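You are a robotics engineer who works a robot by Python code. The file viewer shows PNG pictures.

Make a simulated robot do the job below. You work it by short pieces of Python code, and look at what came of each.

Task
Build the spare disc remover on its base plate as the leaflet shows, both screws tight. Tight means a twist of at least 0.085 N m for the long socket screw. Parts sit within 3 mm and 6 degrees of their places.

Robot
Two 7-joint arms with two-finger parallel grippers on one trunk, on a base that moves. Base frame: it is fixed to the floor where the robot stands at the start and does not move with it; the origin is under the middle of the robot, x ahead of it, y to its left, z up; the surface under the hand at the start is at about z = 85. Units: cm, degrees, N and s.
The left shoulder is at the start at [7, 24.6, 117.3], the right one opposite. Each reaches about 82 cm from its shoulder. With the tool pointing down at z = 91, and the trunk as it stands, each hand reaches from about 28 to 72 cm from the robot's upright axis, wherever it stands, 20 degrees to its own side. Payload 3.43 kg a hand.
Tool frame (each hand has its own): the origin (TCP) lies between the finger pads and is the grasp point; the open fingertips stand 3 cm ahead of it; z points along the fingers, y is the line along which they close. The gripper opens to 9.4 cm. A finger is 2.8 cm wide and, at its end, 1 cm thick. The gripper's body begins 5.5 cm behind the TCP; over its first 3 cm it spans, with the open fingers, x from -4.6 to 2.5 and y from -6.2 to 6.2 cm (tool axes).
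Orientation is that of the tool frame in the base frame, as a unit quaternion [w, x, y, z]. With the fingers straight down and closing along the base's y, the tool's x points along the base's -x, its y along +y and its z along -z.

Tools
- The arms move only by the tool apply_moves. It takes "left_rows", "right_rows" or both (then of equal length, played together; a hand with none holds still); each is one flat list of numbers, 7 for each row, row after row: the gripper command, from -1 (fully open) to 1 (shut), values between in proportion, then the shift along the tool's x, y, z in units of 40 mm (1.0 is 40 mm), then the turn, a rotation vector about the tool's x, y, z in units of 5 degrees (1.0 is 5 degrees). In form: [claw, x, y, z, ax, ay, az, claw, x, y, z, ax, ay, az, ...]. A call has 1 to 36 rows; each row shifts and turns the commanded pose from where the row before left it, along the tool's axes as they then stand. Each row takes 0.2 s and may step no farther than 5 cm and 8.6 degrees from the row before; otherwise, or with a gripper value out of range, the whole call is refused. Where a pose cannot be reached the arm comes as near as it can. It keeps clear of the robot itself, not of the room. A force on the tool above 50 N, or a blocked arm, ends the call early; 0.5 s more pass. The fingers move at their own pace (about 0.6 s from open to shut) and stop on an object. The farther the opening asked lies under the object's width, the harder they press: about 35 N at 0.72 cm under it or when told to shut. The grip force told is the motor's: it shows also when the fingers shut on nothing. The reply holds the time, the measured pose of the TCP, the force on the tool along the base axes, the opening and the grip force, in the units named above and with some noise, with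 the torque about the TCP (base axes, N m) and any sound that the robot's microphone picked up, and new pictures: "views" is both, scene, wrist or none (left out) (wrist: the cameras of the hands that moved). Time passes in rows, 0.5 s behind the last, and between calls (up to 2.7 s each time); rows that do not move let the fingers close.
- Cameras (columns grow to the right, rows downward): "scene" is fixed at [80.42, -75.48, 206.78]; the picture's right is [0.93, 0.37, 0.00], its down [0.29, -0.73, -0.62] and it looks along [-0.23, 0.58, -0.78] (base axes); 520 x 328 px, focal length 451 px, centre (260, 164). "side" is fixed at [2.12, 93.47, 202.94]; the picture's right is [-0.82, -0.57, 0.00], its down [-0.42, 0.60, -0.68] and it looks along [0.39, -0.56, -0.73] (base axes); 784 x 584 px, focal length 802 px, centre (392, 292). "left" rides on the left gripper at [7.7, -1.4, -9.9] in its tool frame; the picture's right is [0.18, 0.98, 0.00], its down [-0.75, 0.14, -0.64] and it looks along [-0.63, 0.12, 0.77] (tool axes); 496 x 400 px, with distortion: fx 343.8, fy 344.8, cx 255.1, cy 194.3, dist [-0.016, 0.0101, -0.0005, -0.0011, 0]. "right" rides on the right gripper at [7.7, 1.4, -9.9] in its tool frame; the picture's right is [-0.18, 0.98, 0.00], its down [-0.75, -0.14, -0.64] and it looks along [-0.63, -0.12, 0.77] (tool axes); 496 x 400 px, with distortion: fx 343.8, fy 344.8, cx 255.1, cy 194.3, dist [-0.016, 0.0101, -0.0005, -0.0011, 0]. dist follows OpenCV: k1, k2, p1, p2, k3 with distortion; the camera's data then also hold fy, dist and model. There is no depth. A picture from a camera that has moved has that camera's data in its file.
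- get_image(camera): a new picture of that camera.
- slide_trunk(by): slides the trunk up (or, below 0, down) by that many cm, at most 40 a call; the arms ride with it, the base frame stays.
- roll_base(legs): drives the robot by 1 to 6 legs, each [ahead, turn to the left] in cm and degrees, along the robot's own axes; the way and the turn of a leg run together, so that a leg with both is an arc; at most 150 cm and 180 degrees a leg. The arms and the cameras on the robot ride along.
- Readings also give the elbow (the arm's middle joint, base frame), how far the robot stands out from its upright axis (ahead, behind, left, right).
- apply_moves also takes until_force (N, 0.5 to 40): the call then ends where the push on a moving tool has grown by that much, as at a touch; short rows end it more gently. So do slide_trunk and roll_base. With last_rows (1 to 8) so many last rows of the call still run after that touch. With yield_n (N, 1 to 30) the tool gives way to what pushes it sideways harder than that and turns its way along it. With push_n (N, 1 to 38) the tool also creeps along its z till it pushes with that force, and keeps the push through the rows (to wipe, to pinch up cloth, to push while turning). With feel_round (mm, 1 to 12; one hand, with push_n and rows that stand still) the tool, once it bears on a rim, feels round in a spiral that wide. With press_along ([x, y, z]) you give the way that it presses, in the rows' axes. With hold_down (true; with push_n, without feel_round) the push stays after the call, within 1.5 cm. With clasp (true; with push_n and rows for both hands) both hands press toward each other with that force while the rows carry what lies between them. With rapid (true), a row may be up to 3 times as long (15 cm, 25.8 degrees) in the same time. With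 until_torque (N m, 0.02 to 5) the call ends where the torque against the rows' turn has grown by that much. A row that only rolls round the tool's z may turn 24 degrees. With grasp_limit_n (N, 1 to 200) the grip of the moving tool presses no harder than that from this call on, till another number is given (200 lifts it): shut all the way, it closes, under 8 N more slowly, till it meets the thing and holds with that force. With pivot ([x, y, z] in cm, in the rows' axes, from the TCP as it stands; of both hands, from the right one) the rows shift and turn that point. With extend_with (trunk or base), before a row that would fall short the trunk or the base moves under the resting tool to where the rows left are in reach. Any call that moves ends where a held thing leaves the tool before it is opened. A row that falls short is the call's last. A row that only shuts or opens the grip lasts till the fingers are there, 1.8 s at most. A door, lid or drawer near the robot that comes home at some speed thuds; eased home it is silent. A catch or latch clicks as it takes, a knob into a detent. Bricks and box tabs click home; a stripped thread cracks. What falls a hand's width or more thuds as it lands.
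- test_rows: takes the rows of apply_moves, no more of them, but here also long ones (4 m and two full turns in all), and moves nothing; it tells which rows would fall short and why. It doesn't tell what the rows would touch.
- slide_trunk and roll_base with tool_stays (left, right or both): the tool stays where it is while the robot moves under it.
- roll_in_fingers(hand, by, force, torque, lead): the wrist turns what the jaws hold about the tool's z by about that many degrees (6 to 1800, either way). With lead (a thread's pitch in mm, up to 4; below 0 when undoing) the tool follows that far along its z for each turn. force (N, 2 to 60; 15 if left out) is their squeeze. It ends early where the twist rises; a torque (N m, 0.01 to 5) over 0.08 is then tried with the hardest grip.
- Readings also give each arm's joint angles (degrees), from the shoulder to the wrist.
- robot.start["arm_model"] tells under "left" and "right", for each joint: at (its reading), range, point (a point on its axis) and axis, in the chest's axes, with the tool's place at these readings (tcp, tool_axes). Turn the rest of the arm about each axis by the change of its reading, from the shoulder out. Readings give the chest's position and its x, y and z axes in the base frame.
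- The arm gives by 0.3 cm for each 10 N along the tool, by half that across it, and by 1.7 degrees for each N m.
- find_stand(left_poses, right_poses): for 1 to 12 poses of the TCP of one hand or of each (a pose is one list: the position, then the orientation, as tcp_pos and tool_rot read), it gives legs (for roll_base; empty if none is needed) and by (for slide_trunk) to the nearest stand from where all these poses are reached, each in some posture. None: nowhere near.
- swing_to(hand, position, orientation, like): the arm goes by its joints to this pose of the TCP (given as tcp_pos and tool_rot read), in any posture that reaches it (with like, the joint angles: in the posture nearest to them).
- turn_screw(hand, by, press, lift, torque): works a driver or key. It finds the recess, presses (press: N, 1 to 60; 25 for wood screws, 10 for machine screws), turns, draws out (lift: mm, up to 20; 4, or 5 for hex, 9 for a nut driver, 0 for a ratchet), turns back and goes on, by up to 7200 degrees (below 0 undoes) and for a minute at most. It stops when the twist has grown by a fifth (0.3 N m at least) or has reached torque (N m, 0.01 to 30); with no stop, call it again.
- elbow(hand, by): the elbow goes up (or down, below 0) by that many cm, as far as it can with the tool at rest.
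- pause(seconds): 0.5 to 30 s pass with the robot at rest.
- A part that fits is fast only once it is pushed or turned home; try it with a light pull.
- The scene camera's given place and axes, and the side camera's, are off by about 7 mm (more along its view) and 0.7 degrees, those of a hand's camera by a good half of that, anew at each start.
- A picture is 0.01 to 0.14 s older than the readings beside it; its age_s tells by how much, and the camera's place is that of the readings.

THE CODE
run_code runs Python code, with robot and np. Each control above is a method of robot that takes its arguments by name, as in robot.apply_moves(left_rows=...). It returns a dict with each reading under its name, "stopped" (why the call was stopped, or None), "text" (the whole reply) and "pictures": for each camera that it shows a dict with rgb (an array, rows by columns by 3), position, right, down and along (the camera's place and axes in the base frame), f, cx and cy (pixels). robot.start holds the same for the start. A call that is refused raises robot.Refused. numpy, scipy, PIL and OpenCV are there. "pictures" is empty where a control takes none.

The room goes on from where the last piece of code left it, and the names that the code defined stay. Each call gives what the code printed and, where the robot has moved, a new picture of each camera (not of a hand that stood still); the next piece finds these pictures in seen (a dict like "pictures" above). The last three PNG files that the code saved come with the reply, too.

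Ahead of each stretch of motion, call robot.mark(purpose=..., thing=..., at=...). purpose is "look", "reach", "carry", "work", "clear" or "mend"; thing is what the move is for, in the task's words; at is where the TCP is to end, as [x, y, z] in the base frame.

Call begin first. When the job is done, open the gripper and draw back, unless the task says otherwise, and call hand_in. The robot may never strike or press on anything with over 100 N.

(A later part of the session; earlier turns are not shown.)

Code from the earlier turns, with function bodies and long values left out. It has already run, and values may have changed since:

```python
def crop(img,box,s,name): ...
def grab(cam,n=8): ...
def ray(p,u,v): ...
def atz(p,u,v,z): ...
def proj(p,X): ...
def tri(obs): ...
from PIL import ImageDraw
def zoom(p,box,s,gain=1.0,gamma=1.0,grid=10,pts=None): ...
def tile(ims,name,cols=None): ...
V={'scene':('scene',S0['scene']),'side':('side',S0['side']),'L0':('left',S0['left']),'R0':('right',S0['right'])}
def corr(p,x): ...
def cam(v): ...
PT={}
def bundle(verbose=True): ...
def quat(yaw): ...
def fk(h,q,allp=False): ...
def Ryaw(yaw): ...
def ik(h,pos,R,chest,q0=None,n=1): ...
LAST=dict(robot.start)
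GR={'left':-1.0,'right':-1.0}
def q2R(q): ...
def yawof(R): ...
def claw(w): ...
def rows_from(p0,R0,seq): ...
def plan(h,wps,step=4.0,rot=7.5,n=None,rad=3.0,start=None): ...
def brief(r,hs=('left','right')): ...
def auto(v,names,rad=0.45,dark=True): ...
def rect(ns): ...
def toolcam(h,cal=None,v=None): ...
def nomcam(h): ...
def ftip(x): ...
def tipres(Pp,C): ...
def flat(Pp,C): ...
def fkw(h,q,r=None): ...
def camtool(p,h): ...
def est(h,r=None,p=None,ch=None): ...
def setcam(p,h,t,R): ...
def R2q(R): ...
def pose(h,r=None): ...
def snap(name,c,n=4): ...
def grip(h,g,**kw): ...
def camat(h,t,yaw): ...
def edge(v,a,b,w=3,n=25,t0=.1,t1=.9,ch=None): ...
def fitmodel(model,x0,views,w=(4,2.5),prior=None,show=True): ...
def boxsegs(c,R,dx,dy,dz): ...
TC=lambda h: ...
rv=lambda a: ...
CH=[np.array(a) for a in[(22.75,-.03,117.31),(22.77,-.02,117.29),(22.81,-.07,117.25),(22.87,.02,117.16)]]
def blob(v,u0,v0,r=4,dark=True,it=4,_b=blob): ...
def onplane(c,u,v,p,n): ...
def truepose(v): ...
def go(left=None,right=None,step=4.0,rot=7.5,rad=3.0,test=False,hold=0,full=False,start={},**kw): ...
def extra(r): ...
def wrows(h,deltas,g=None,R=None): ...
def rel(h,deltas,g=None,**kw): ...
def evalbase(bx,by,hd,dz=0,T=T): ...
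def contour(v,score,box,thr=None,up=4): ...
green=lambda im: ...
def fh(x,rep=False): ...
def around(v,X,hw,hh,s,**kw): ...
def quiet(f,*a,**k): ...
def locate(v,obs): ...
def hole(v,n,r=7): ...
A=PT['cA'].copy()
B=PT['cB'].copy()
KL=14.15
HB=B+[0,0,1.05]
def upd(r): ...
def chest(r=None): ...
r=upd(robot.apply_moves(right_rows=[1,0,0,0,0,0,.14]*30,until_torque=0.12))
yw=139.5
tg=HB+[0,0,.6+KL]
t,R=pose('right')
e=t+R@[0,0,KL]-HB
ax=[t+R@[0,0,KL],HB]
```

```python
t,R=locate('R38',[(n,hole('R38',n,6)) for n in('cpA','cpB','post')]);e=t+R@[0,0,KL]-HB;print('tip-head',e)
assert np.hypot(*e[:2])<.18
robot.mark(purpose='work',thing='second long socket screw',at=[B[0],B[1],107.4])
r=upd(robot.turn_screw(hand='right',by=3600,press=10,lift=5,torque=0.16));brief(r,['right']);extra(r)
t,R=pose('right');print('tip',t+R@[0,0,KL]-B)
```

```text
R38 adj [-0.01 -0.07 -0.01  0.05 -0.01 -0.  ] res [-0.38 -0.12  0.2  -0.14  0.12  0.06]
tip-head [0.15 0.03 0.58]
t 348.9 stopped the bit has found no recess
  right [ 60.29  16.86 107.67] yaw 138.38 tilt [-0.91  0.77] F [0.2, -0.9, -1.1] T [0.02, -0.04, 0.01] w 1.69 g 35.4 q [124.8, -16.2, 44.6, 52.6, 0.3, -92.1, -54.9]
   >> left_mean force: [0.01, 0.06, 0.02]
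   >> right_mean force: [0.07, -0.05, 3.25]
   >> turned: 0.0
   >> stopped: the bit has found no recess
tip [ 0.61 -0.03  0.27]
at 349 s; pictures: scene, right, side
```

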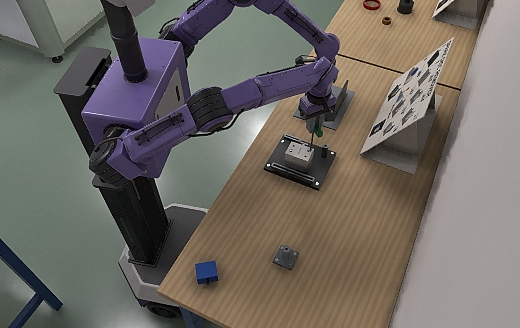

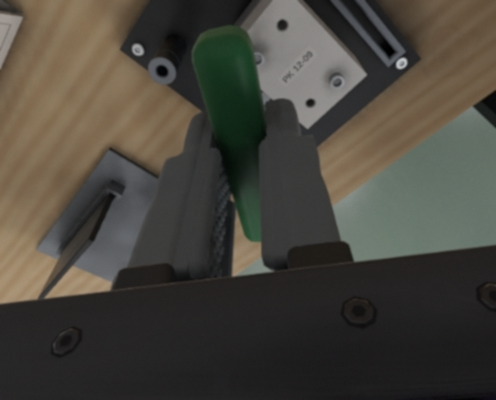

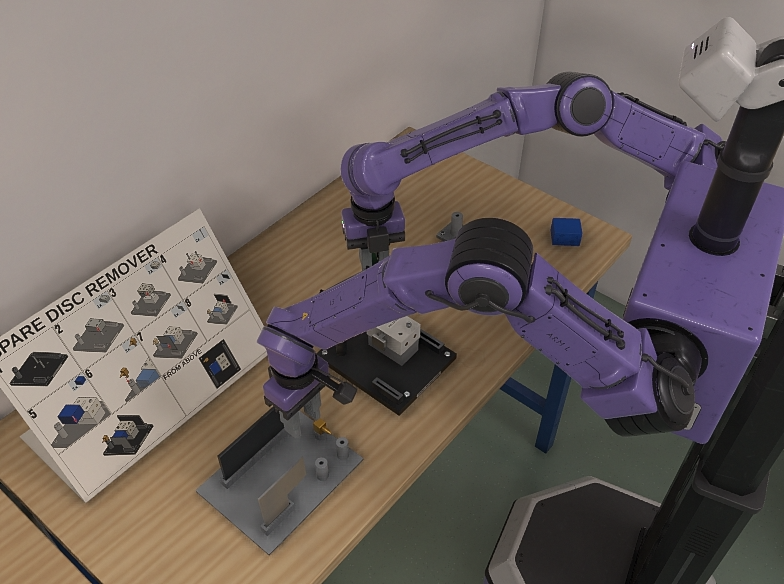

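```python
snap('R39','right');snap('scene39','scene',8)
def plate(v,n): return blob(v,*proj(cam(v),PT[n])[0],r=7,dark=False)
for v,hs,ps in(('R35',['cpA','cpB'],['bNL','bFR']),('R36',['post'],['bNR']),('R37',['post'],['bNR'])):
    t,R=locate(v,[(n,hole(v,n,6)) for n in hs]+[(n,plate(v,n)) for n in ps]);print('   tip in tool',R.T@(A+[0,0,.3]-t))
t,R=locate('R39',[(n,hole('R39',n,6)) for n in('cpA','cpB','post')]+[(n,plate('R39',n)) for n in('bNR','bFL')])
print(R.T@(B-t))
ax=[t+R@[.17,0,KL],HB]
tile([zoom(V['R39'][1],(180,10,360,120),5,gamma=.7,pts=proj(cam('R39'),ax+[A,A+[0,0,.6]])),zoom(V['R33'][1],(180,10,270,120),5,gamma=.7),around('scene39',ax,12,18,15,gamma=.8)],'a.png',2)
```

```text
R39 fk/cam/tcp dev [-0.04 -0.03 -0.    0.04  0.03  0.03  0.04  0.02 -0.02] chest [8.48, -1.31, 117.67]
R35 adj [-0.02  0.02  0.01 -0.01  0.    0.01] res [-0.03  0.39 -0.27 -0.2   0.05 -0.15  0.23 -0.01]
   tip in tool [ 0.14 -0.   14.58]
R36 adj [-0.03 -0.02 -0.04  0.03 -0.03  0.  ] res [-0.14 -0.07  0.06 -0.02]
   tip in tool [ 0.16 -0.   14.33]
R37 adj [-0.02 -0.07  0.03  0.02 -0.07  0.09] res [ 0.25 -0.53 -0.4   0.42]
   tip in tool [ 0.13  0.01 13.75]
R39 adj [ 0.04 -0.03 -0.    0.01 -0.02  0.06] res [-0.14 -0.07  0.32 -0.04  0.03 -0.16 -0.11  0.33 -0.06 -0.1 ]
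[-0.49  0.34 14.41]
at 349 s; pictures: a.png
```

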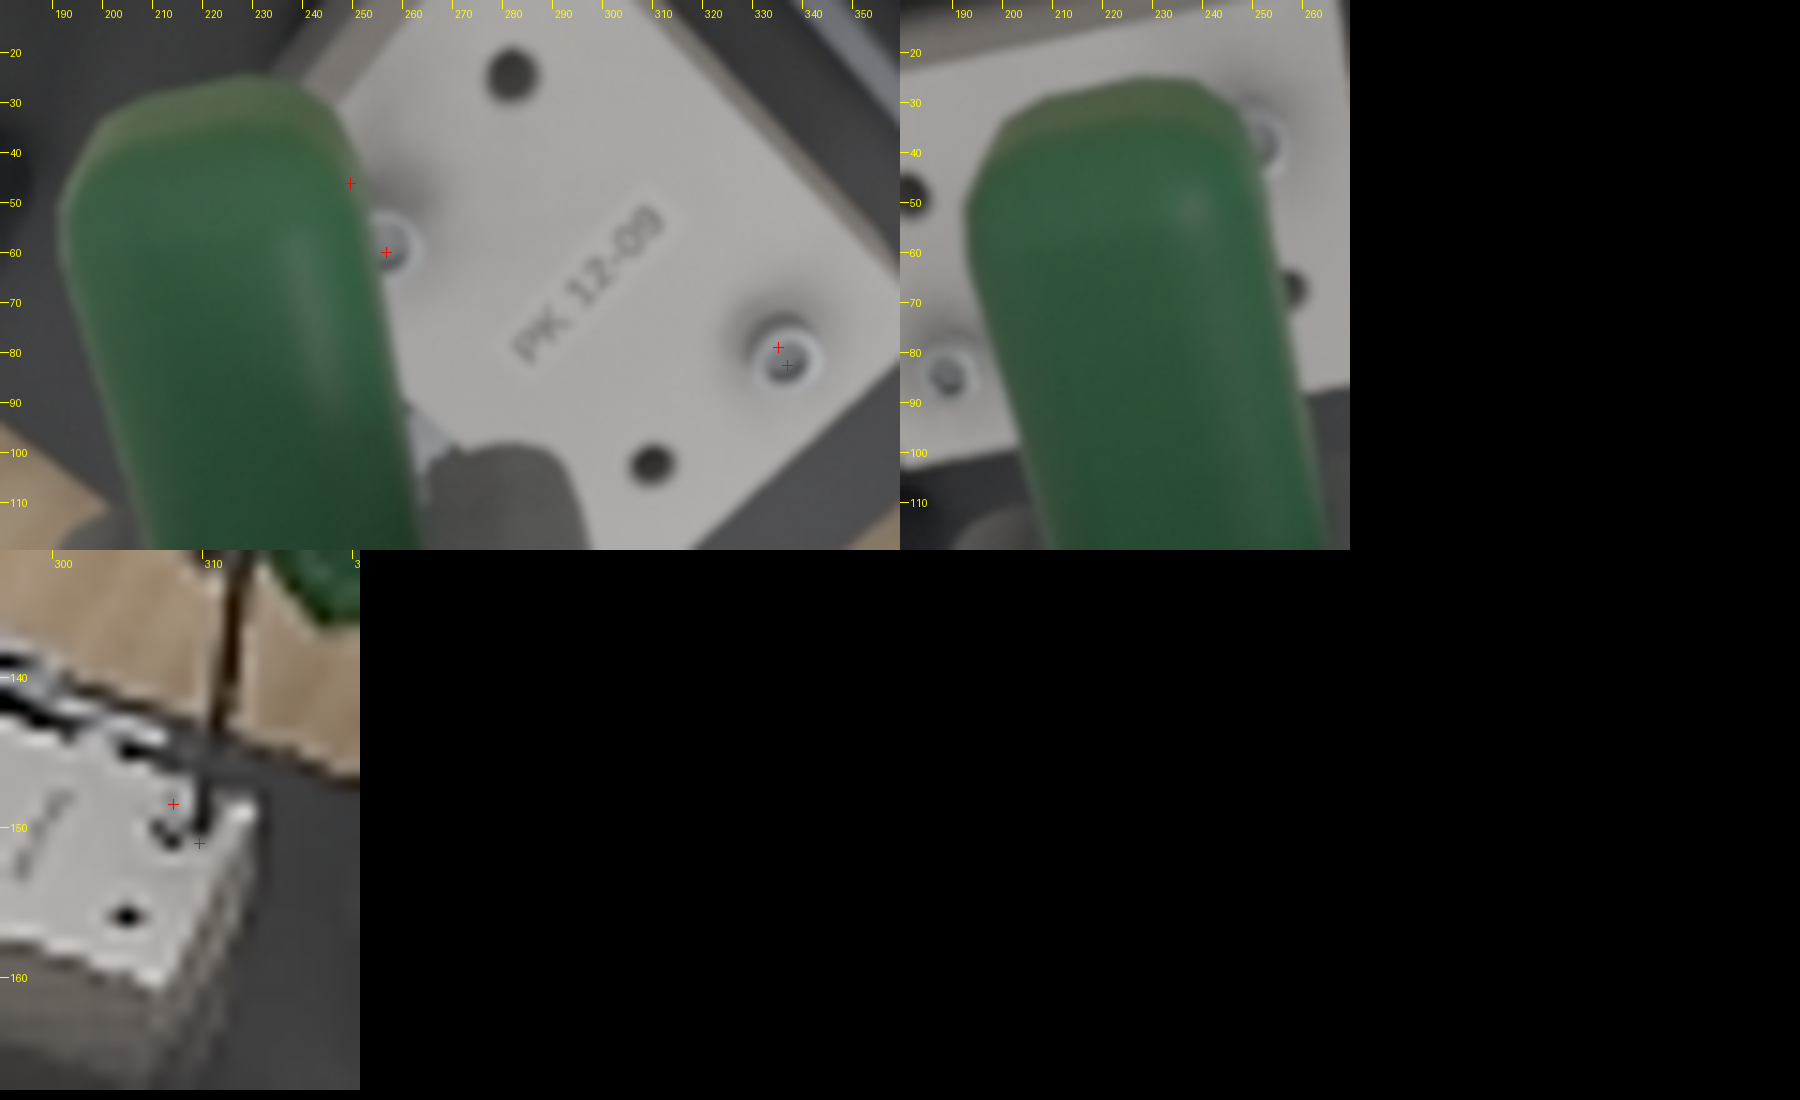

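```python
KT=np.array([.14,0,13.95]);HB=B+[0,0,.92]
tg=HB+[0,0,.55]-Ryaw(138)@KT
robot.mark(purpose='mend',thing='hex key',at=list(tg))
go(right=[(t+[0,0,1.6],138,None),(tg+[0,0,.15],138,None),(tg,138,None)],step=.8,rad=[.3,.1],hold=1,start={'right':truepose('R39')})
snap('R40','right')
t,R=locate('R40',[(n,hole('R40',n,6)) for n in('cpA','cpB','post')]+[(n,plate('R40',n)) for n in('bNR','bFL')]);e=t+R@KT-HB;print('tip-head',e)
if np.hypot(*e[:2])>.12:
    r=rel('right',[(-e[0]*.75,-e[1]*.75,-.08)]);snap('R41','right')
    t,R=locate('R41',[(n,hole('R41',n,6)) for n in('cpA','cpB','post')]+[(n,plate('R41',n)) for n in('bNR','bFL')]);e=t+R@KT-HB;print('tip-head',e)
assert np.hypot(*e[:2])<.12
robot.mark(purpose='work',thing='second long socket screw',at=[B[0],B[1],107.4])
r=upd(robot.turn_screw(hand='right',by=3600,press=10,lift=5,torque=0.16));brief(r,['right']);extra(r)
t,R=pose('right');print('tip',t+R@KT-B)
```

```text
rows 5 t 350.4 stopped None
  right [ 59.5   17.26 108.77] yaw 138.07 tilt [-0.21  0.15] F [0.1, -1.5, -0.6] T [0.02, 0.0, 0.01] w 1.69 g 34.5 q [126.7, -16.9, 45.0, 53.2, 1.1, -93.0, -53.3]
R40 fk/cam/tcp dev [-0.04 -0.03 -0.01  0.07  0.04  0.04  0.01  0.03 -0.02] chest [8.46, -1.25, 117.7]
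R40 adj [ 0.02 -0.08 -0.    0.05  0.    0.  ] res [-0.25 -0.15  0.29 -0.07 -0.03 -0.14 -0.13 -0.01  0.11  0.16]
tip-head [0.14 0.05 0.59]
t 351.0 stopped None
  right [ 59.36  17.16 108.69] yaw 138.07 tilt [-0.15  0.12] F [-0.5, 0.0, -0.1] T [0.02, 0.03, 0.03] w 1.69 g 34.9 q [127.0, -16.7, 45.0, 53.9, 0.9, -92.6, -53.3]
R41 fk/cam/tcp dev [ 0.02 -0.04  0.03 -0.01  0.09  0.07 -0.02 -0.02 -0.13] chest [8.44, -1.25, 117.7]
R41 adj [-0.02 -0.04  0.01  0.01 -0.03 -0.  ] res [-0.29 -0.11  0.17 -0.15  0.07  0.01 -0.12  0.09  0.04  0.07]
tip-head [0.02 0.01 0.53]
t 398.2 stopped None
  right [ 59.64  16.94 108.37] yaw 147.96 tilt [-1.33  0.72] F [-0.7, 0.0, 0.0] T [0.01, 0.0, 0.02] w 1.69 g 35.2 q [126.2, -16.3, 44.6, 53.5, 1.8, -92.6, -64.1]
   >> turned: -1.0
tip [-0.02 -0.05  1.16]
at 398 s; pictures: scene, right, side
```

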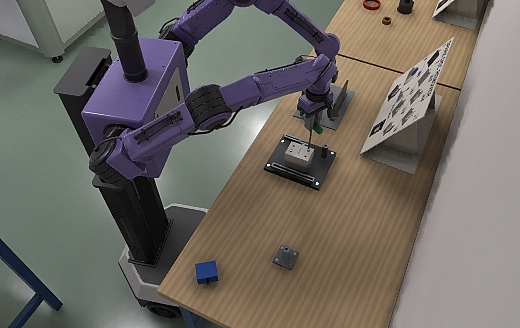

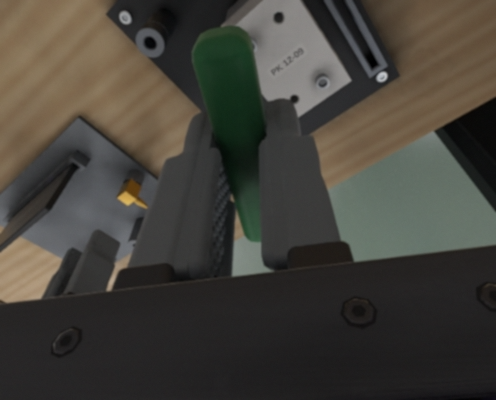

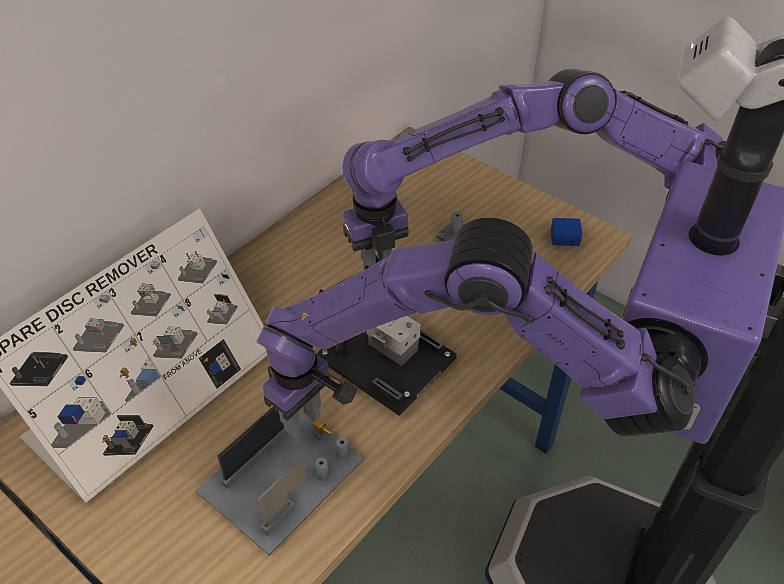

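```python
print([l for l in r['text'].split('\n') if not l.startswith('left')])
snap('R42','right');snap('scene42','scene',8)
t,R=locate('R42',[(n,hole('R42',n,6)) for n in('cpB','post')]+[(n,plate('R42',n)) for n in('bNR','bFL')]);e=t+R@KT-HB;print('tip-head',e)
for sg in(1,-1): print(sg,robot.test_rows(right_rows=[1,0,0,0,0,0,sg*3]*16)['text'])
ax=[t+R@KT,HB]
tile([zoom(V['R42'][1],(180,10,360,120),5,gamma=.7,pts=proj(cam('R42'),ax+[A,A+[0,0,.5]])),around('scene42',ax,12,18,15,gamma=.8)],'b.png',2)
```

```text
['time_s: 398.2', 'right_tcp_pos: [59.7, 16.91, 108.4]', 'right_tool_rot: [-0.002, 0.961, -0.276, -0.013]', 'right_force: [-0.7, 0.0, 0.0]', 'right_torque: [0.01, 0.0, 0.02]', 'right_gripper_width: 1.69', 'right_grip_force: 35.2', 'right_joint angles: [126.2, -16.3, 44.6, 53.5, 1.8, -92.6, -64.1]', 'right_elbow: [40.53, -10.39, 132.0]', 'trunk travel left (down, up): [-75.7, 8.3]', 'robot x, y, heading: [8.36, -1.17, 10.0]', 'stands out: [61.0, 27.2, 40.1, 31.4]', 'chest position: [8.44, -1.26, 117.74]', 'chest axes: [[0.9847, 0.1741, -0.0002], [-0.1741, 0.9847, -0.0002], [0.0002, 0.0002, 1.0]]', 'turned: -1.0']
R42 fk/cam/tcp dev [-0.03 -0.01 -0.02 -0.01  0.05  0.01  0.06 -0.03  0.03] chest [8.44, -1.26, 117.74]
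R42 adj [-0.   -0.03  0.04 -0.01 -0.03  0.01] res [ 0.17 -0.13 -0.03 -0.2  -0.42  0.12  0.18  0.19]
tip-head [-0.02 -0.03  0.2 ]
1 every row is in reach
-1 right hand would fall short: row 12, 13, 14, 15, 16 (row 12: joint 6, 7 at its end (1 is at the shoulder); short by 0.2 cm and 18.0 degrees; another posture of the arm reaches the last pose; with extend_with the robot looks for a place from which the rows are in reach)
at 398 s; pictures: scene, side, b.png
```

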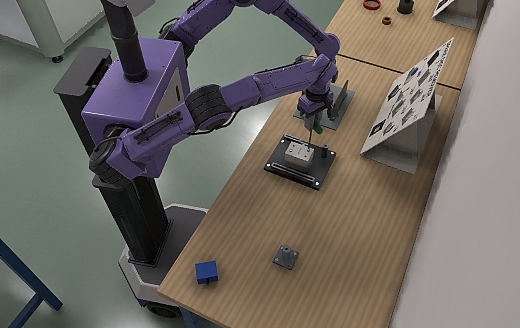

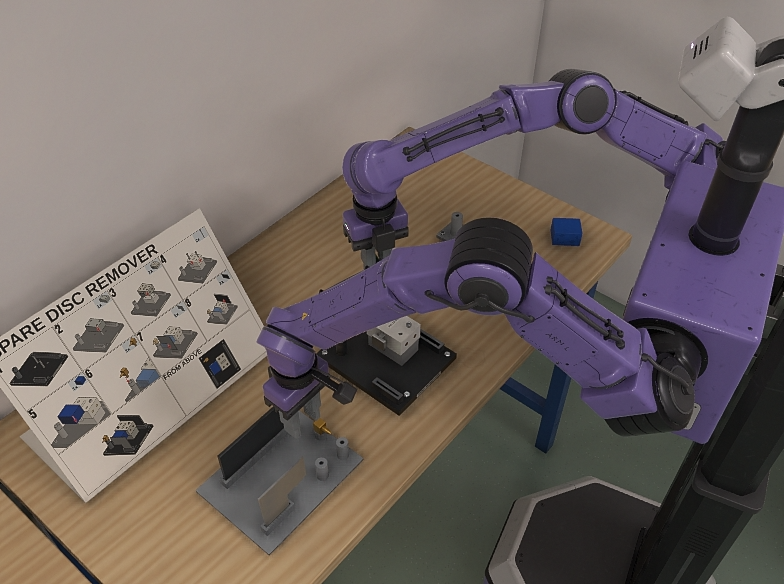

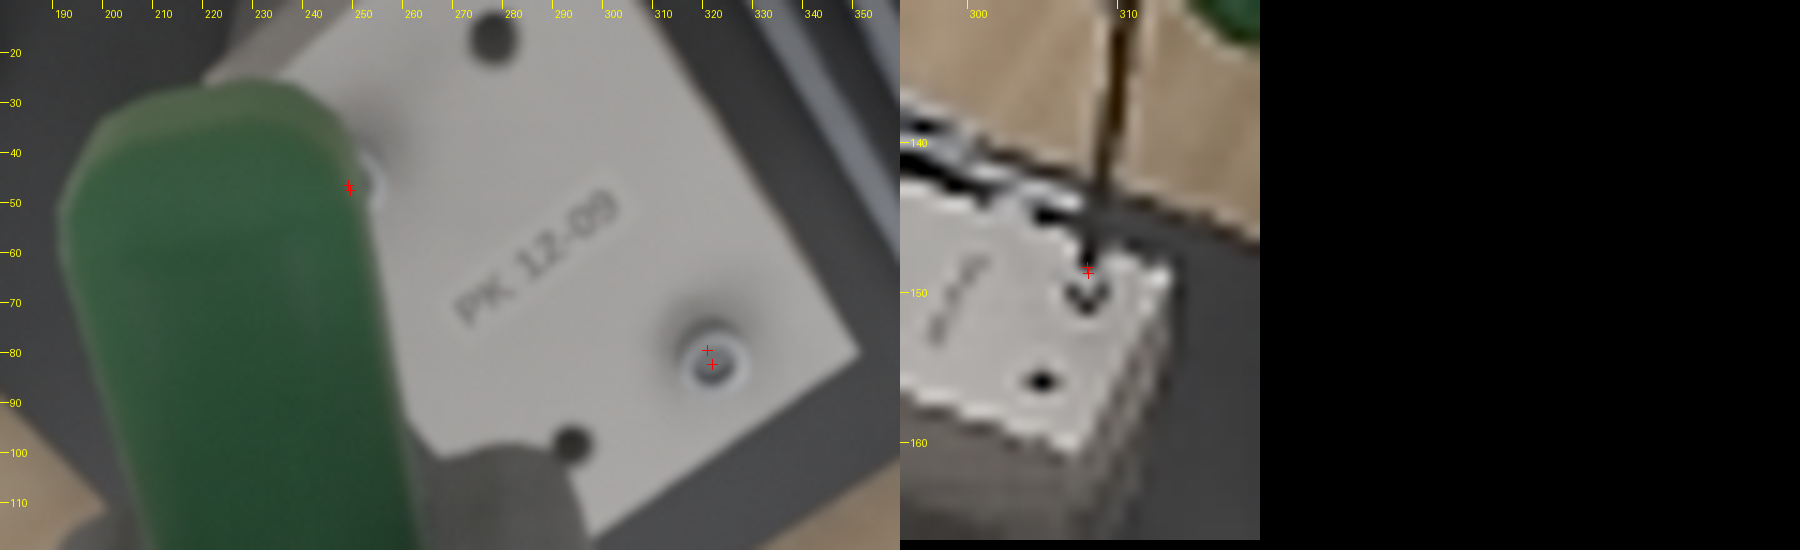

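```python
def upright(h,tipv,t,R,shift=(0,0,0)):
    Rn=Ryaw(yawof(R));tn=t+R@tipv+np.array(shift)-Rn@tipv
    r=upd(robot.apply_moves(**{h+'_rows':rows_from(t,R,[(tn,Rn,GR[h])])}));brief(r,[h]);return r
upright('right',KT,t,R,(0,0,.2))
snap('R43','right')
t,R=locate('R43',[(n,hole('R43',n,6)) for n in('cpB','post')]+[(n,plate('R43',n)) for n in('bNR','bFL')]);e=t+R@KT-HB;print('tip-head',e)
if np.hypot(*e[:2])>.12:
    r=rel('right',[(-e[0]*.75,-e[1]*.75,-.03)]);snap('R44','right')
    t,R=locate('R44',[(n,hole('R44',n,6)) for n in('cpB','post')]+[(n,plate('R44',n)) for n in('bNR','bFL')]);e=t+R@KT-HB;print('tip-head',e)
assert np.hypot(*e[:2])<.13
r=upd(robot.turn_screw(hand='right',by=3600,press=10,lift=5,torque=0.16));brief(r,['right']);extra(r)
t,R=pose('right');print('tip',t+R@KT-B)
```

```text
t 399.1 stopped None
  right [ 59.31  17.18 108.58] yaw 147.97 tilt [-0.02 -0.25] F [0.3, 0.9, -0.1] T [0.03, 0.02, -0.02] w 1.69 g 35.1 q [128.0, -18.1, 42.5, 53.8, 3.5, -92.0, -64.4]
R43 fk/cam/tcp dev [ 0.03 -0.02 -0.01 -0.03  0.05  0.01 -0.04 -0.    0.01] chest [8.46, -1.26, 117.72]
R43 adj [ 0.   -0.04  0.    0.01 -0.01 -0.02] res [ 0.16 -0.32  0.02  0.11 -0.28 -0.    0.02  0.15]
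tip-head [-0.01 -0.05  0.42]
t 422.4 stopped the arm was blocked; the commanded pose is now the measured one
  right [ 59.72  16.97 107.81] yaw 114.62 tilt [-1.46  0.96] F [0.1, 0.6, -1.0] T [-0.03, -0.03, -0.01] w 1.69 g 35.1 q [129.4, -20.5, 35.4, 53.8, 12.1, -89.3, -36.9]
   >> the right upper arm leant on something, up to 51 N
   >> hardest press of base, trunk or arm so far: 47 N
   >> stops so far: 1
   >> stopped: the arm was blocked; the commanded pose is now the measured one
   >> turned: 0.0
tip [-0.03 -0.    0.6 ]
at 422 s; hardest press of base, trunk or arm so far: 47 N; pictures: scene, right, side
```

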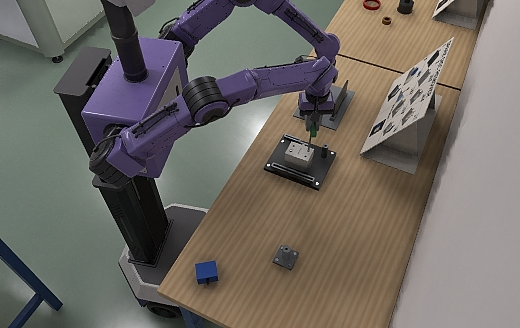

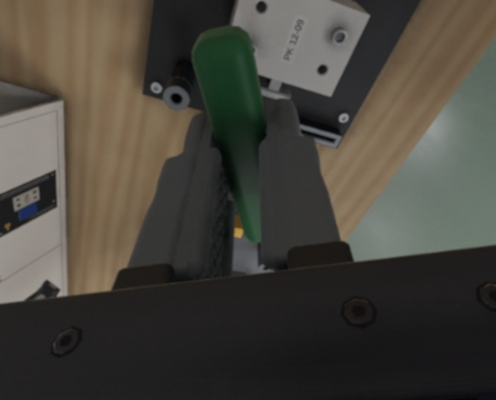

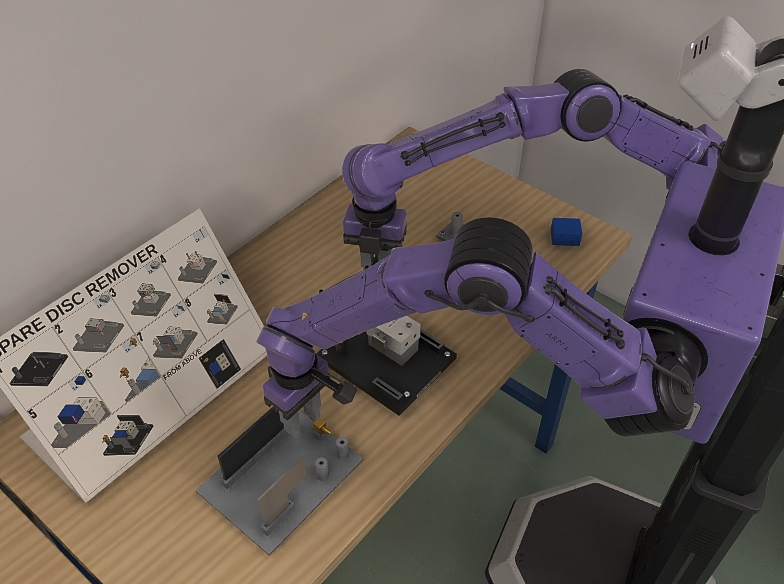

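```python
t,R=pose('right');yw=yawof(R)
tg=HB+[0,0,1.0]-Ryaw(yw)@KT
robot.mark(purpose='mend',thing='hex key',at=list(tg))
r=rel('right',[(0,-.02,.6),(0,-.1,.8)])
r=upd(robot.roll_base(legs=[[0,16]],tool_stays='both'));CH[:]=[np.array(r['chest position'])];brief(r);extra(r);print(r['chest position'],r['robot x, y, heading'])
```

```text
t 423.5 stopped None
  right [ 59.73  16.89 109.11] yaw 114.64 tilt [-1.36  0.94] F [-0.2, -0.4, -1.4] T [0.01, 0.01, -0.02] w 1.69 g 35.1 q [129.1, -18.8, 38.9, 52.9, 9.4, -92.1, -34.3]
   >> the right upper arm leant on something, up to 36 N
   >> hardest press of base, trunk or arm so far: 47 N
   >> stops so far: 1
t 426.8 stopped None
  left [55.97 42.3  96.98] yaw -3.85 tilt [ 0.1  -0.29] F [0.0, -0.3, 0.9] T [-0.03, 0.02, 0.02] w 3.33 g 0.1 q [124.7, -3.8, 5.6, 67.5, 15.8, -67.0, -3.8]
  right [ 59.78  16.75 109.17] yaw 114.55 tilt [-1.27  1.17] F [-0.1, 1.4, -0.2] T [0.01, 0.03, 0.02] w 1.69 g 34.8 q [141.8, -0.2, 29.9, 80.3, 4.5, -78.3, -34.8]
   >> hardest press of base, trunk or arm so far: 47 N
   >> stops so far: 1
[8.39, -1.14, 117.65] [8.47, -1.35, 25.9]
at 427 s; hardest press of base, trunk or arm so far: 47 N; pictures: scene, right, side
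```

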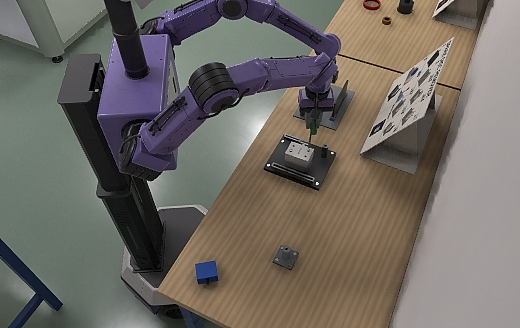

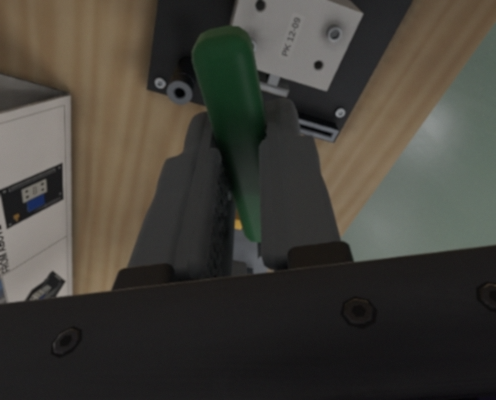

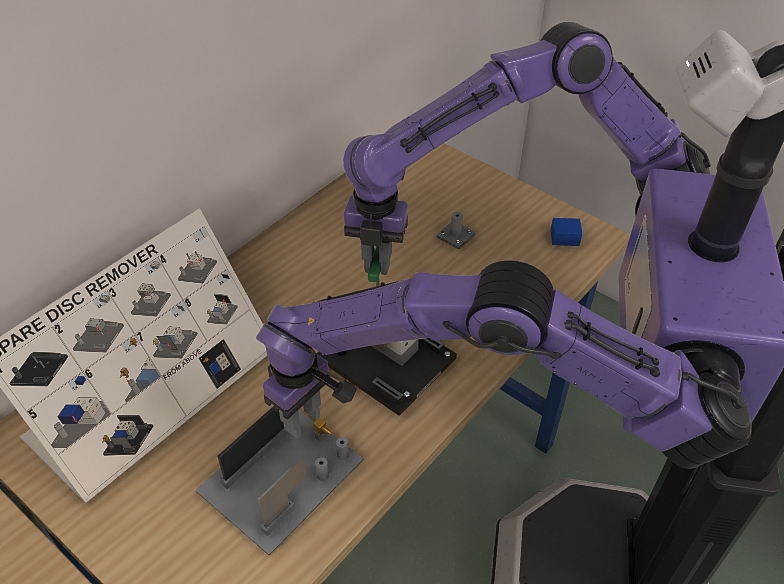

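```python
def keyloc(v):
    snap(v,'right');c=cam(v)
    vis=lambda n:(lambda u:10<u[1]<118 and (20<u[0]<183 or 300<u[0]<480))(proj(c,PT[n])[0])
    t,R=locate(v,[(n,hole(v,n,6)) for n in('cpA','cpB','post') if vis(n)]+[(n,plate(v,n)) for n in('bNR','bFL','bNL') if vis(n)]);e=t+R@KT-HB;print('tip-head',e);return t,R,e
t,R,e=keyloc('R45')
upright('right',KT,t,R,np.array([0,0,.5])-e)
t,R,e=keyloc('R46')
if np.hypot(*e[:2])>.11:
    r=rel('right',[(-e[0]*.75,-e[1]*.75,-.05)]);t,R,e=keyloc('R47')
assert np.hypot(*e[:2])<.13
robot.mark(purpose='work',thing='second long socket screw',at=[B[0],B[1],107.3])
r=upd(robot.turn_screw(hand='right',by=3600,press=10,lift=5,torque=0.16));brief(r,['right']);extra(r)
t,R=pose('right');print('tip',t+R@KT-B)
```

```text
R45 fk/cam/tcp dev [ 0.01  0.03 -0.04 -0.   -0.02  0.05 -0.02 -0.04  0.03] chest [8.39, -1.14, 117.65]
R45 adj [ 0.04 -0.08  0.01  0.06  0.04  0.02] res [-0.08  0.03  0.15 -0.34  0.18  0.13 -0.1  -0.09]
tip-head [ 0.03 -0.26  0.98]
t 427.7 stopped None
  right [ 59.42  17.25 108.76] yaw 114.55 tilt [ 0.04 -0.04] F [-0.8, -0.3, -0.7] T [-0.01, 0.03, -0.01] w 1.69 g 35.0 q [141.8, -2.1, 29.8, 80.1, 3.9, -77.9, -33.8]
R46 fk/cam/tcp dev [ 0.02  0.03 -0.03 -0.05  0.02  0.09  0.01 -0.07 -0.04] chest [8.39, -1.16, 117.65]
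R46 adj [ 0.02 -0.06  0.02  0.04  0.01  0.01] res [-0.11 -0.    0.21 -0.32  0.1   0.15 -0.14 -0.03]
tip-head [ 0.03 -0.02  0.57]
t 481.4 stopped None
  right [ 59.46  16.95 108.44] yaw 113.05 tilt [-0.41  1.29] F [-0.4, 1.1, -0.3] T [-0.02, -0.05, 0.01] w 1.69 g 35.3 q [142.2, -0.9, 29.6, 81.7, 3.6, -75.8, -33.6]
   >> hardest press of base, trunk or arm so far: 47 N
   >> stops so far: 1
   >> turned: 159.0
tip [-0.04  0.05  1.24]
at 481 s; hardest press of base, trunk or arm so far: 47 N; pictures: scene, right, side
```

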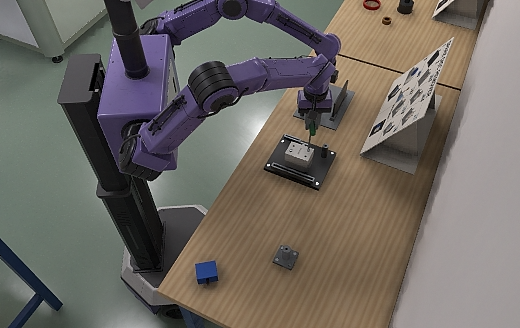

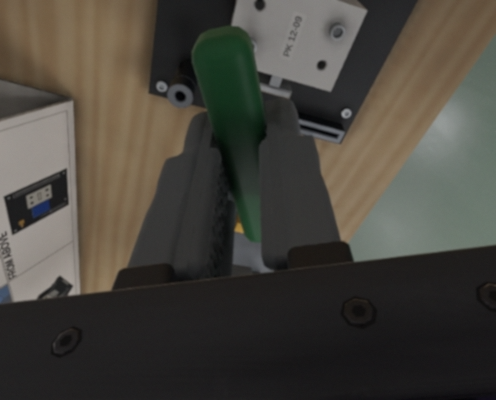

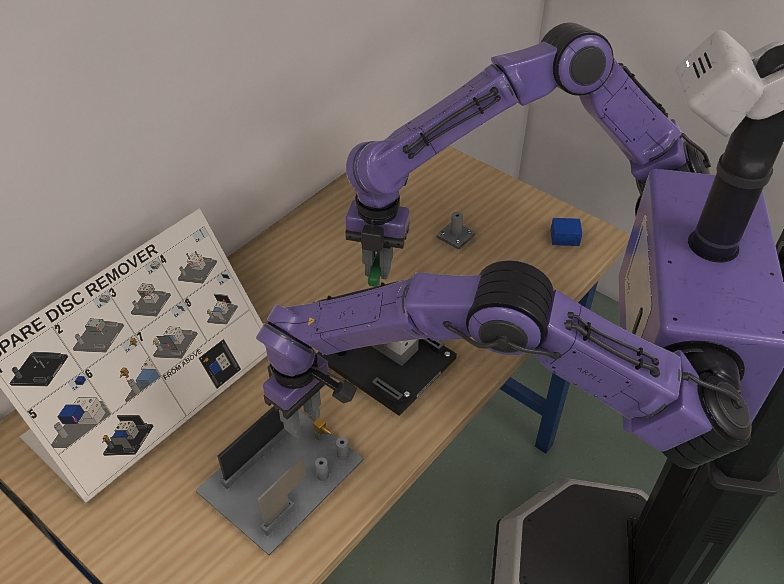

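```python
t,R,e=keyloc('R48');snap('scene48','scene',8)
def ring(v,c,rad,s=14,hw=16):
    cm=cam(v);u=proj(cm,c)[0].round().astype(int);box=(u[0]-hw,u[1]-hw,u[0]+hw,u[1]+hw)
    a=V[v][1]['rgb'];im=zoom(np.clip((a-60)*2.2,0,255),box,s);d=ImageDraw.Draw(im)
    for p in proj(cm,[c+rad*np.array([np.cos(k),np.sin(k),0]) for k in np.linspace(0,6.28,25)]):
        x_,y_=(p-box[:2]+.5)*s;d.ellipse([x_-1.5,y_-1.5,x_+1.5,y_+1.5],fill=(255,0,0))
    return im
tile([ring(v,B+[0,0,.92],.45) for v in('R33','R34','R39','R46','R48')]+[ring('R48',A+[0,0,.5],.45),ring('R33',A+[0,0,1],.45),around('scene48',[t+R@KT,HB],12,12,18)],'a.png',4)
```

```text
R48 fk/cam/tcp dev [ 0.03  0.01  0.04 -0.05  0.03 -0.02 -0.02 -0.05 -0.05] chest [8.4, -1.14, 117.63]
R48 adj [ 0.   -0.12 -0.01  0.09  0.01  0.  ] res [-0.12 -0.08  0.06 -0.34  0.18  0.1  -0.07 -0.07]
tip-head [-0.02 -0.08  0.23]
at 481 s; hardest press of base, trunk or arm so far: 47 N; pictures: a.png
```

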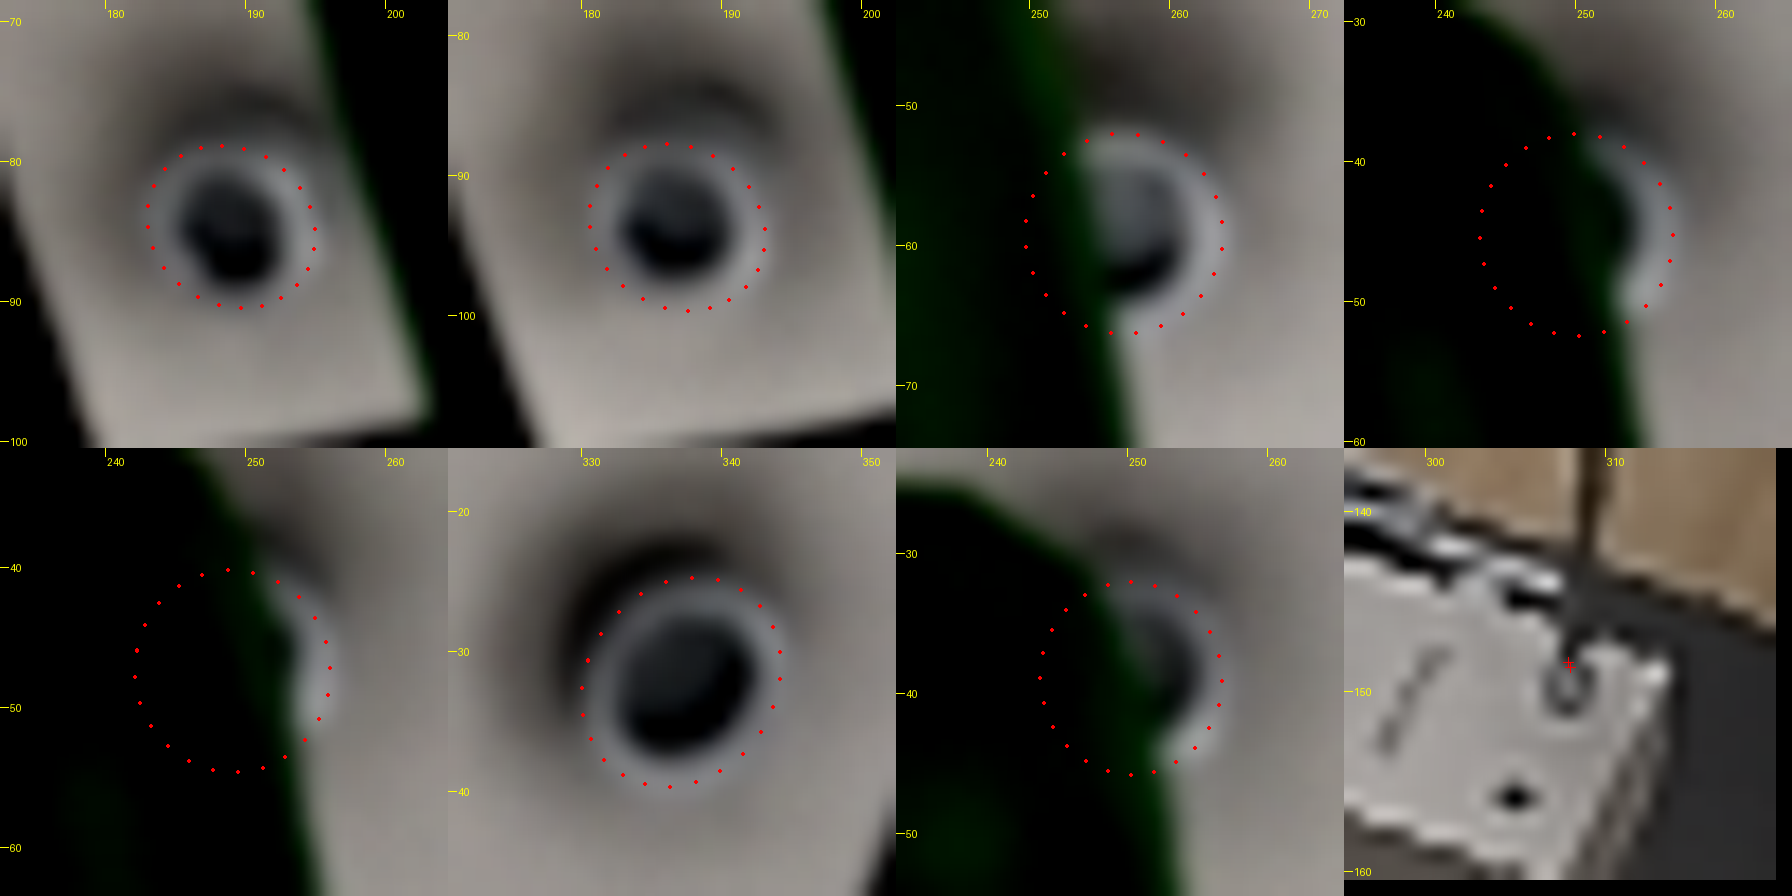

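```python
r=upd(robot.turn_screw(hand='right',by=3600,press=10,lift=5,torque=0.16));brief(r,['right']);extra(r)
t,R=pose('right');print('tip',t+R@KT-B)
```

```text
t 529.8 stopped None
  right [ 59.58  17.   108.27] yaw 132.84 tilt [-1.76  1.31] F [0.1, 0.9, -0.4] T [0.0, -0.02, -0.01] w 1.69 g 34.9 q [128.9, 13.6, 51.0, 80.6, -18.7, -87.5, -34.7]
   >> hardest press of base, trunk or arm so far: 47 N
   >> stops so far: 1
   >> turned: 866.0
tip [-0.21  0.14  1.07]
at 530 s; hardest press of base, trunk or arm so far: 47 N; pictures: scene, right, side
```

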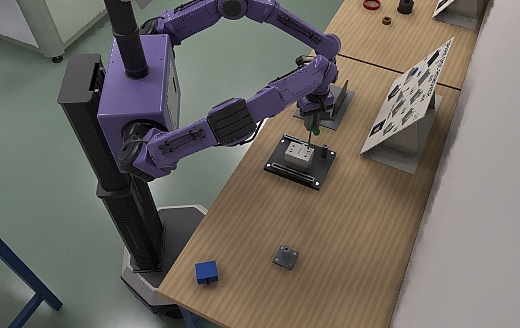

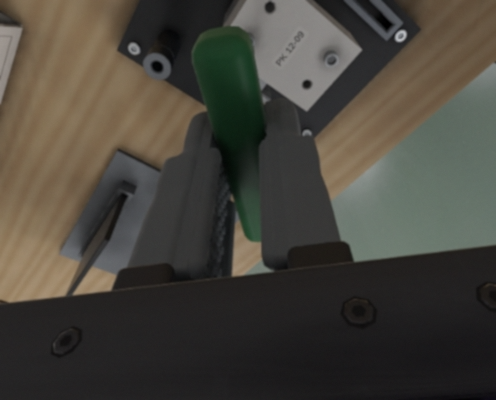

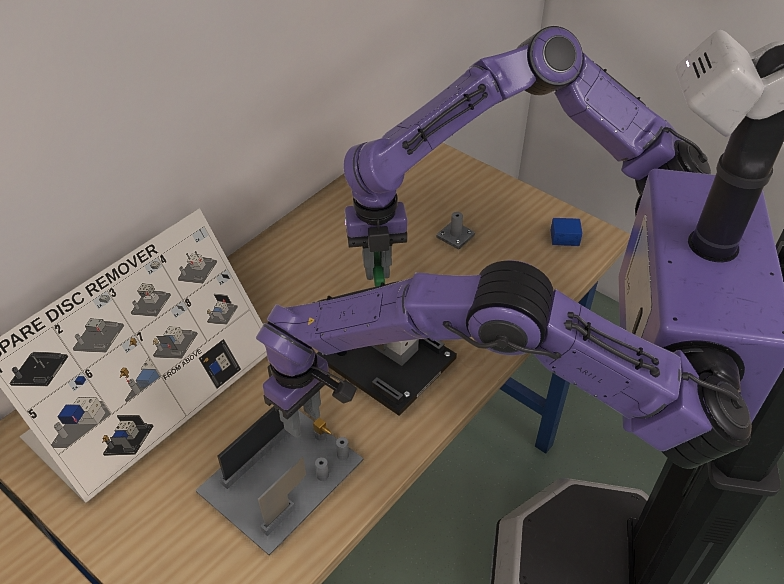

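```python
HB=B+[0,0,.68]
t,R,e=keyloc('R49');snap('scene49','scene',8)
for v in('R21','R33','R35','R37','R39','R42','R48','R49'):
    im=V[v][1]['rgb'];g=im[...,1]-im[...,0]
    top=edge(v,(213,27),(235,24),w=5,ch=[-1,1,0]);bot=edge(v,(258,241),(250,241),w=5,n=5,ch=[-1,1,0]);lf=edge(v,(205,100),(194,60),w=5,ch=[-1,1,0])
    print(v,top.mean(0),bot.mean(0),lf.mean(0))
tile([ring('R49',HB,.45),around('scene49',[t+R@KT,HB,t+R@KT*.6],12,16,18)],'b.png',4)
```

```text
R49 fk/cam/tcp dev [-0.03  0.04 -0.   -0.02  0.01 -0.03  0.08 -0.08  0.04] chest [8.39, -1.15, 117.66]
R49 adj [ 0.02 -0.08  0.05  0.04  0.01  0.01] res [-0.09 -0.24  0.24 -0.09 -0.26  0.08  0.18  0.  ]
tip-head [-0.21  0.08  0.29]
R21 [223.99  25.39] [254.   240.97] [198.69  80.22]
R33 [224.07  26.04] [254.   241.25] [198.67  80.23]
R35 [224.05  25.85] [254.   240.87] [198.81  80.19]
R37 [224.15  26.63] [254.   241.55] [197.8   80.47]
R39 [224.01  25.59] [254.   241.32] [197.85  80.45]
R42 [224.1   26.22] [254.   241.51] [197.83  80.46]
R48 [224.07  26.04] [254.   241.52] [197.61  80.52]
R49 [224.11  26.29] [254.   241.24] [197.66  80.51]
at 530 s; hardest press of base, trunk or arm so far: 47 N; pictures: b.png
```

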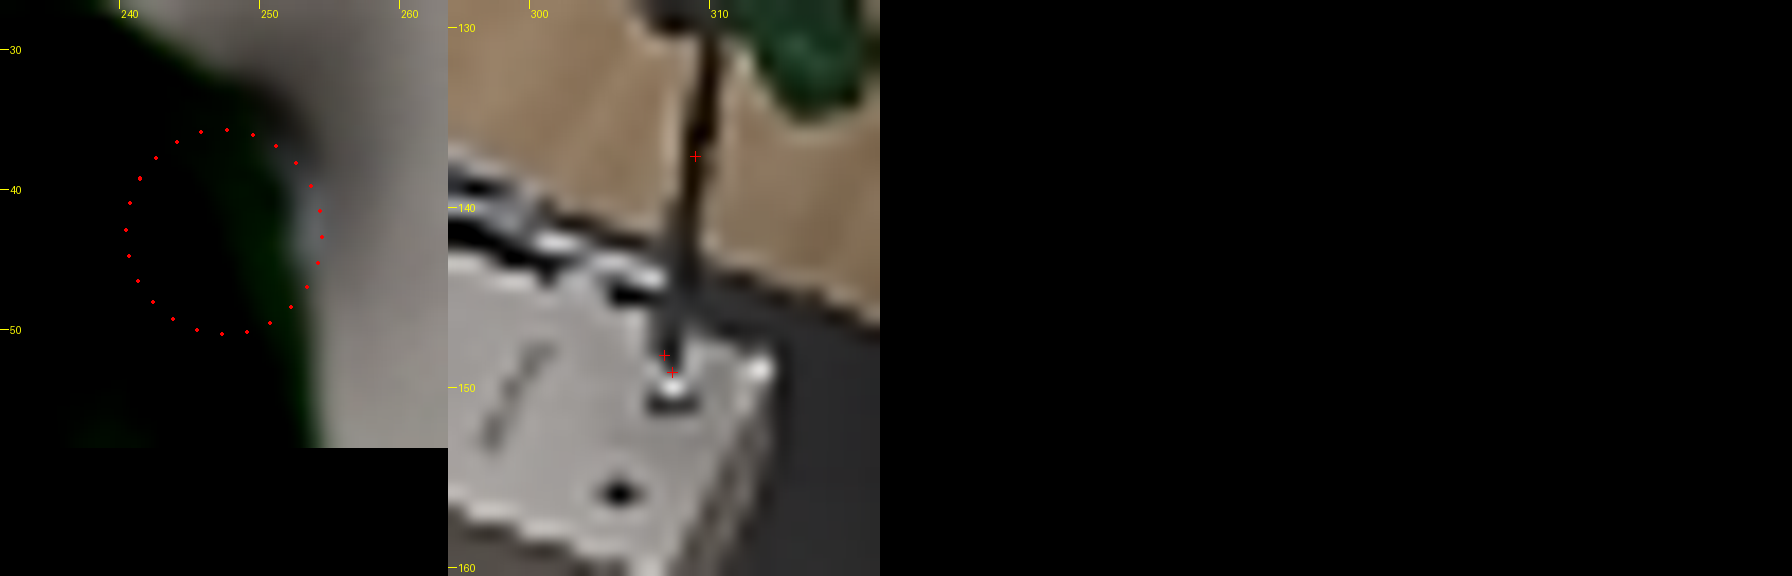

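```python
upright('right',KT,t,R,np.array([0,0,.36])-e*[.85,.85,1])
t,R,e=keyloc('R50')
if np.hypot(*e[:2])>.11:
    r=rel('right',[(-e[0]*.75,-e[1]*.75,-.02)]);t,R,e=keyloc('R51')
assert np.hypot(*e[:2])<.13
r=upd(robot.turn_screw(hand='right',by=3600,press=10,lift=5,torque=0.16));brief(r,['right']);extra(r)
t,R=pose('right');print('tip',t+R@KT-B)
```

```text
t 530.8 stopped None
  right [ 59.3   17.17 108.34] yaw 132.82 tilt [0.14 0.18] F [0.2, -0.5, -0.7] T [0.01, 0.03, 0.02] w 1.69 g 34.7 q [129.9, 12.3, 50.5, 81.1, -19.6, -87.4, -33.5]
R50 fk/cam/tcp dev [ 0.    0.03 -0.04 -0.03 -0.01  0.03  0.03 -0.06  0.04] chest [8.41, -1.16, 117.66]
R50 adj [-0.   -0.07  0.    0.05 -0.01  0.01] res [-0.1  -0.12  0.11 -0.17 -0.06  0.07  0.04  0.01]
tip-head [ 0.02 -0.03  0.4 ]
t 545.0 stopped the twist has grown
  right [ 59.6   16.92 107.42] yaw 76.82 tilt [-0.37  1.68] F [-1.9, -0.3, 1.8] T [-0.04, 0.2, 0.03] w 1.69 g 35.0 q [137.9, 4.5, 35.9, 82.3, -6.2, -76.4, 8.5]
   >> hardest press of base, trunk or arm so far: 47 N
   >> stops so far: 1
   >> turned: 2.0
   >> stopped: the twist has grown
tip [0.03 0.11 0.21]
at 545 s; hardest press of base, trunk or arm so far: 47 N; pictures: scene, right, side
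```

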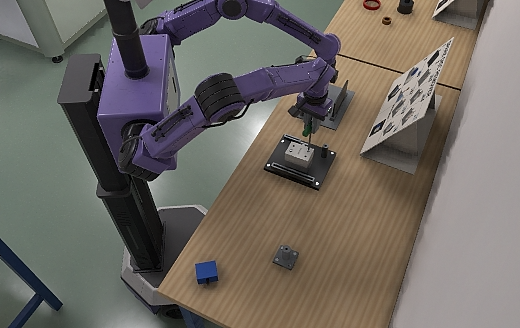

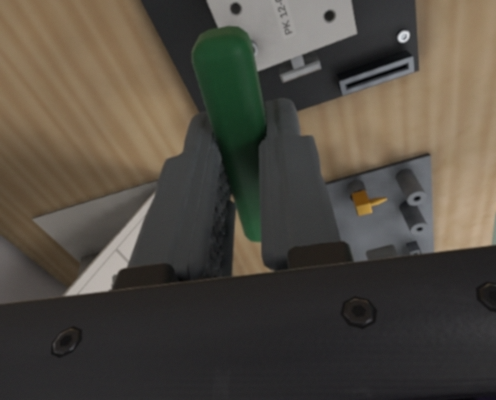

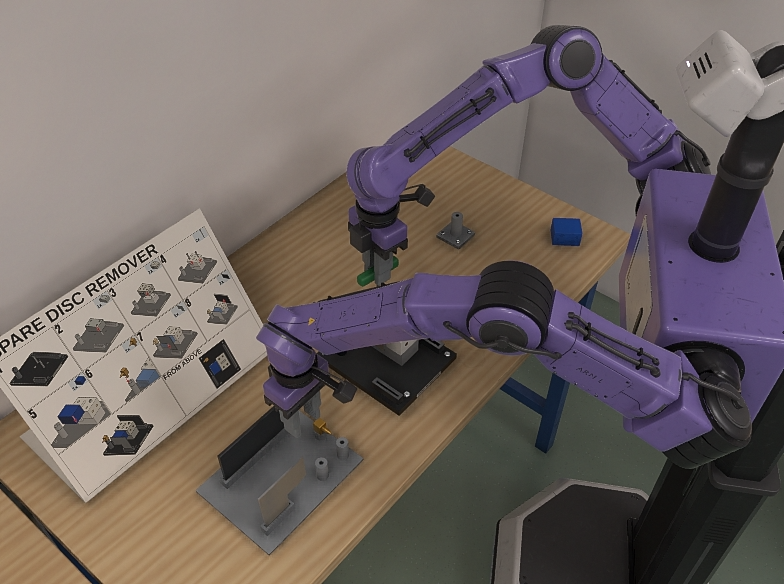

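```python
r=upd(robot.apply_moves(right_rows=[1,0,0,0,0,0,.14]*30,until_torque=0.12));brief(r,['right']);extra(r)
t,R,e=keyloc('R52');print(t+R@KT-B)
```

```text
t 547.6 stopped stopped in row 12 (right hand): the torque grew by the amount asked; the commanded pose is now the measured one
  right [ 59.66  16.92 107.38] yaw 70.36 tilt [-0.35  1.66] F [-1.1, -0.4, 0.0] T [-0.01, 0.07, 0.07] w 1.69 g 34.1 q [138.7, 3.3, 34.3, 82.3, -4.3, -75.6, 13.4]
   >> hardest press of base, trunk or arm so far: 47 N
   >> stops so far: 1
   >> stopped in row 12 (right hand): the torque grew by the amount asked; the commanded pose is now the measured one
R52 fk/cam/tcp dev [ 0.    0.02  0.   -0.01 -0.01  0.07  0.01 -0.03 -0.07] chest [8.38, -1.17, 117.66]
R52 adj [-0.01 -0.08 -0.03  0.08  0.   -0.03] res [-0.04 -0.27]
tip-head [ 0.03  0.01 -0.53]
[0.03 0.01 0.15]
at 548 s; hardest press of base, trunk or arm so far: 47 N; pictures: scene, right, side
```

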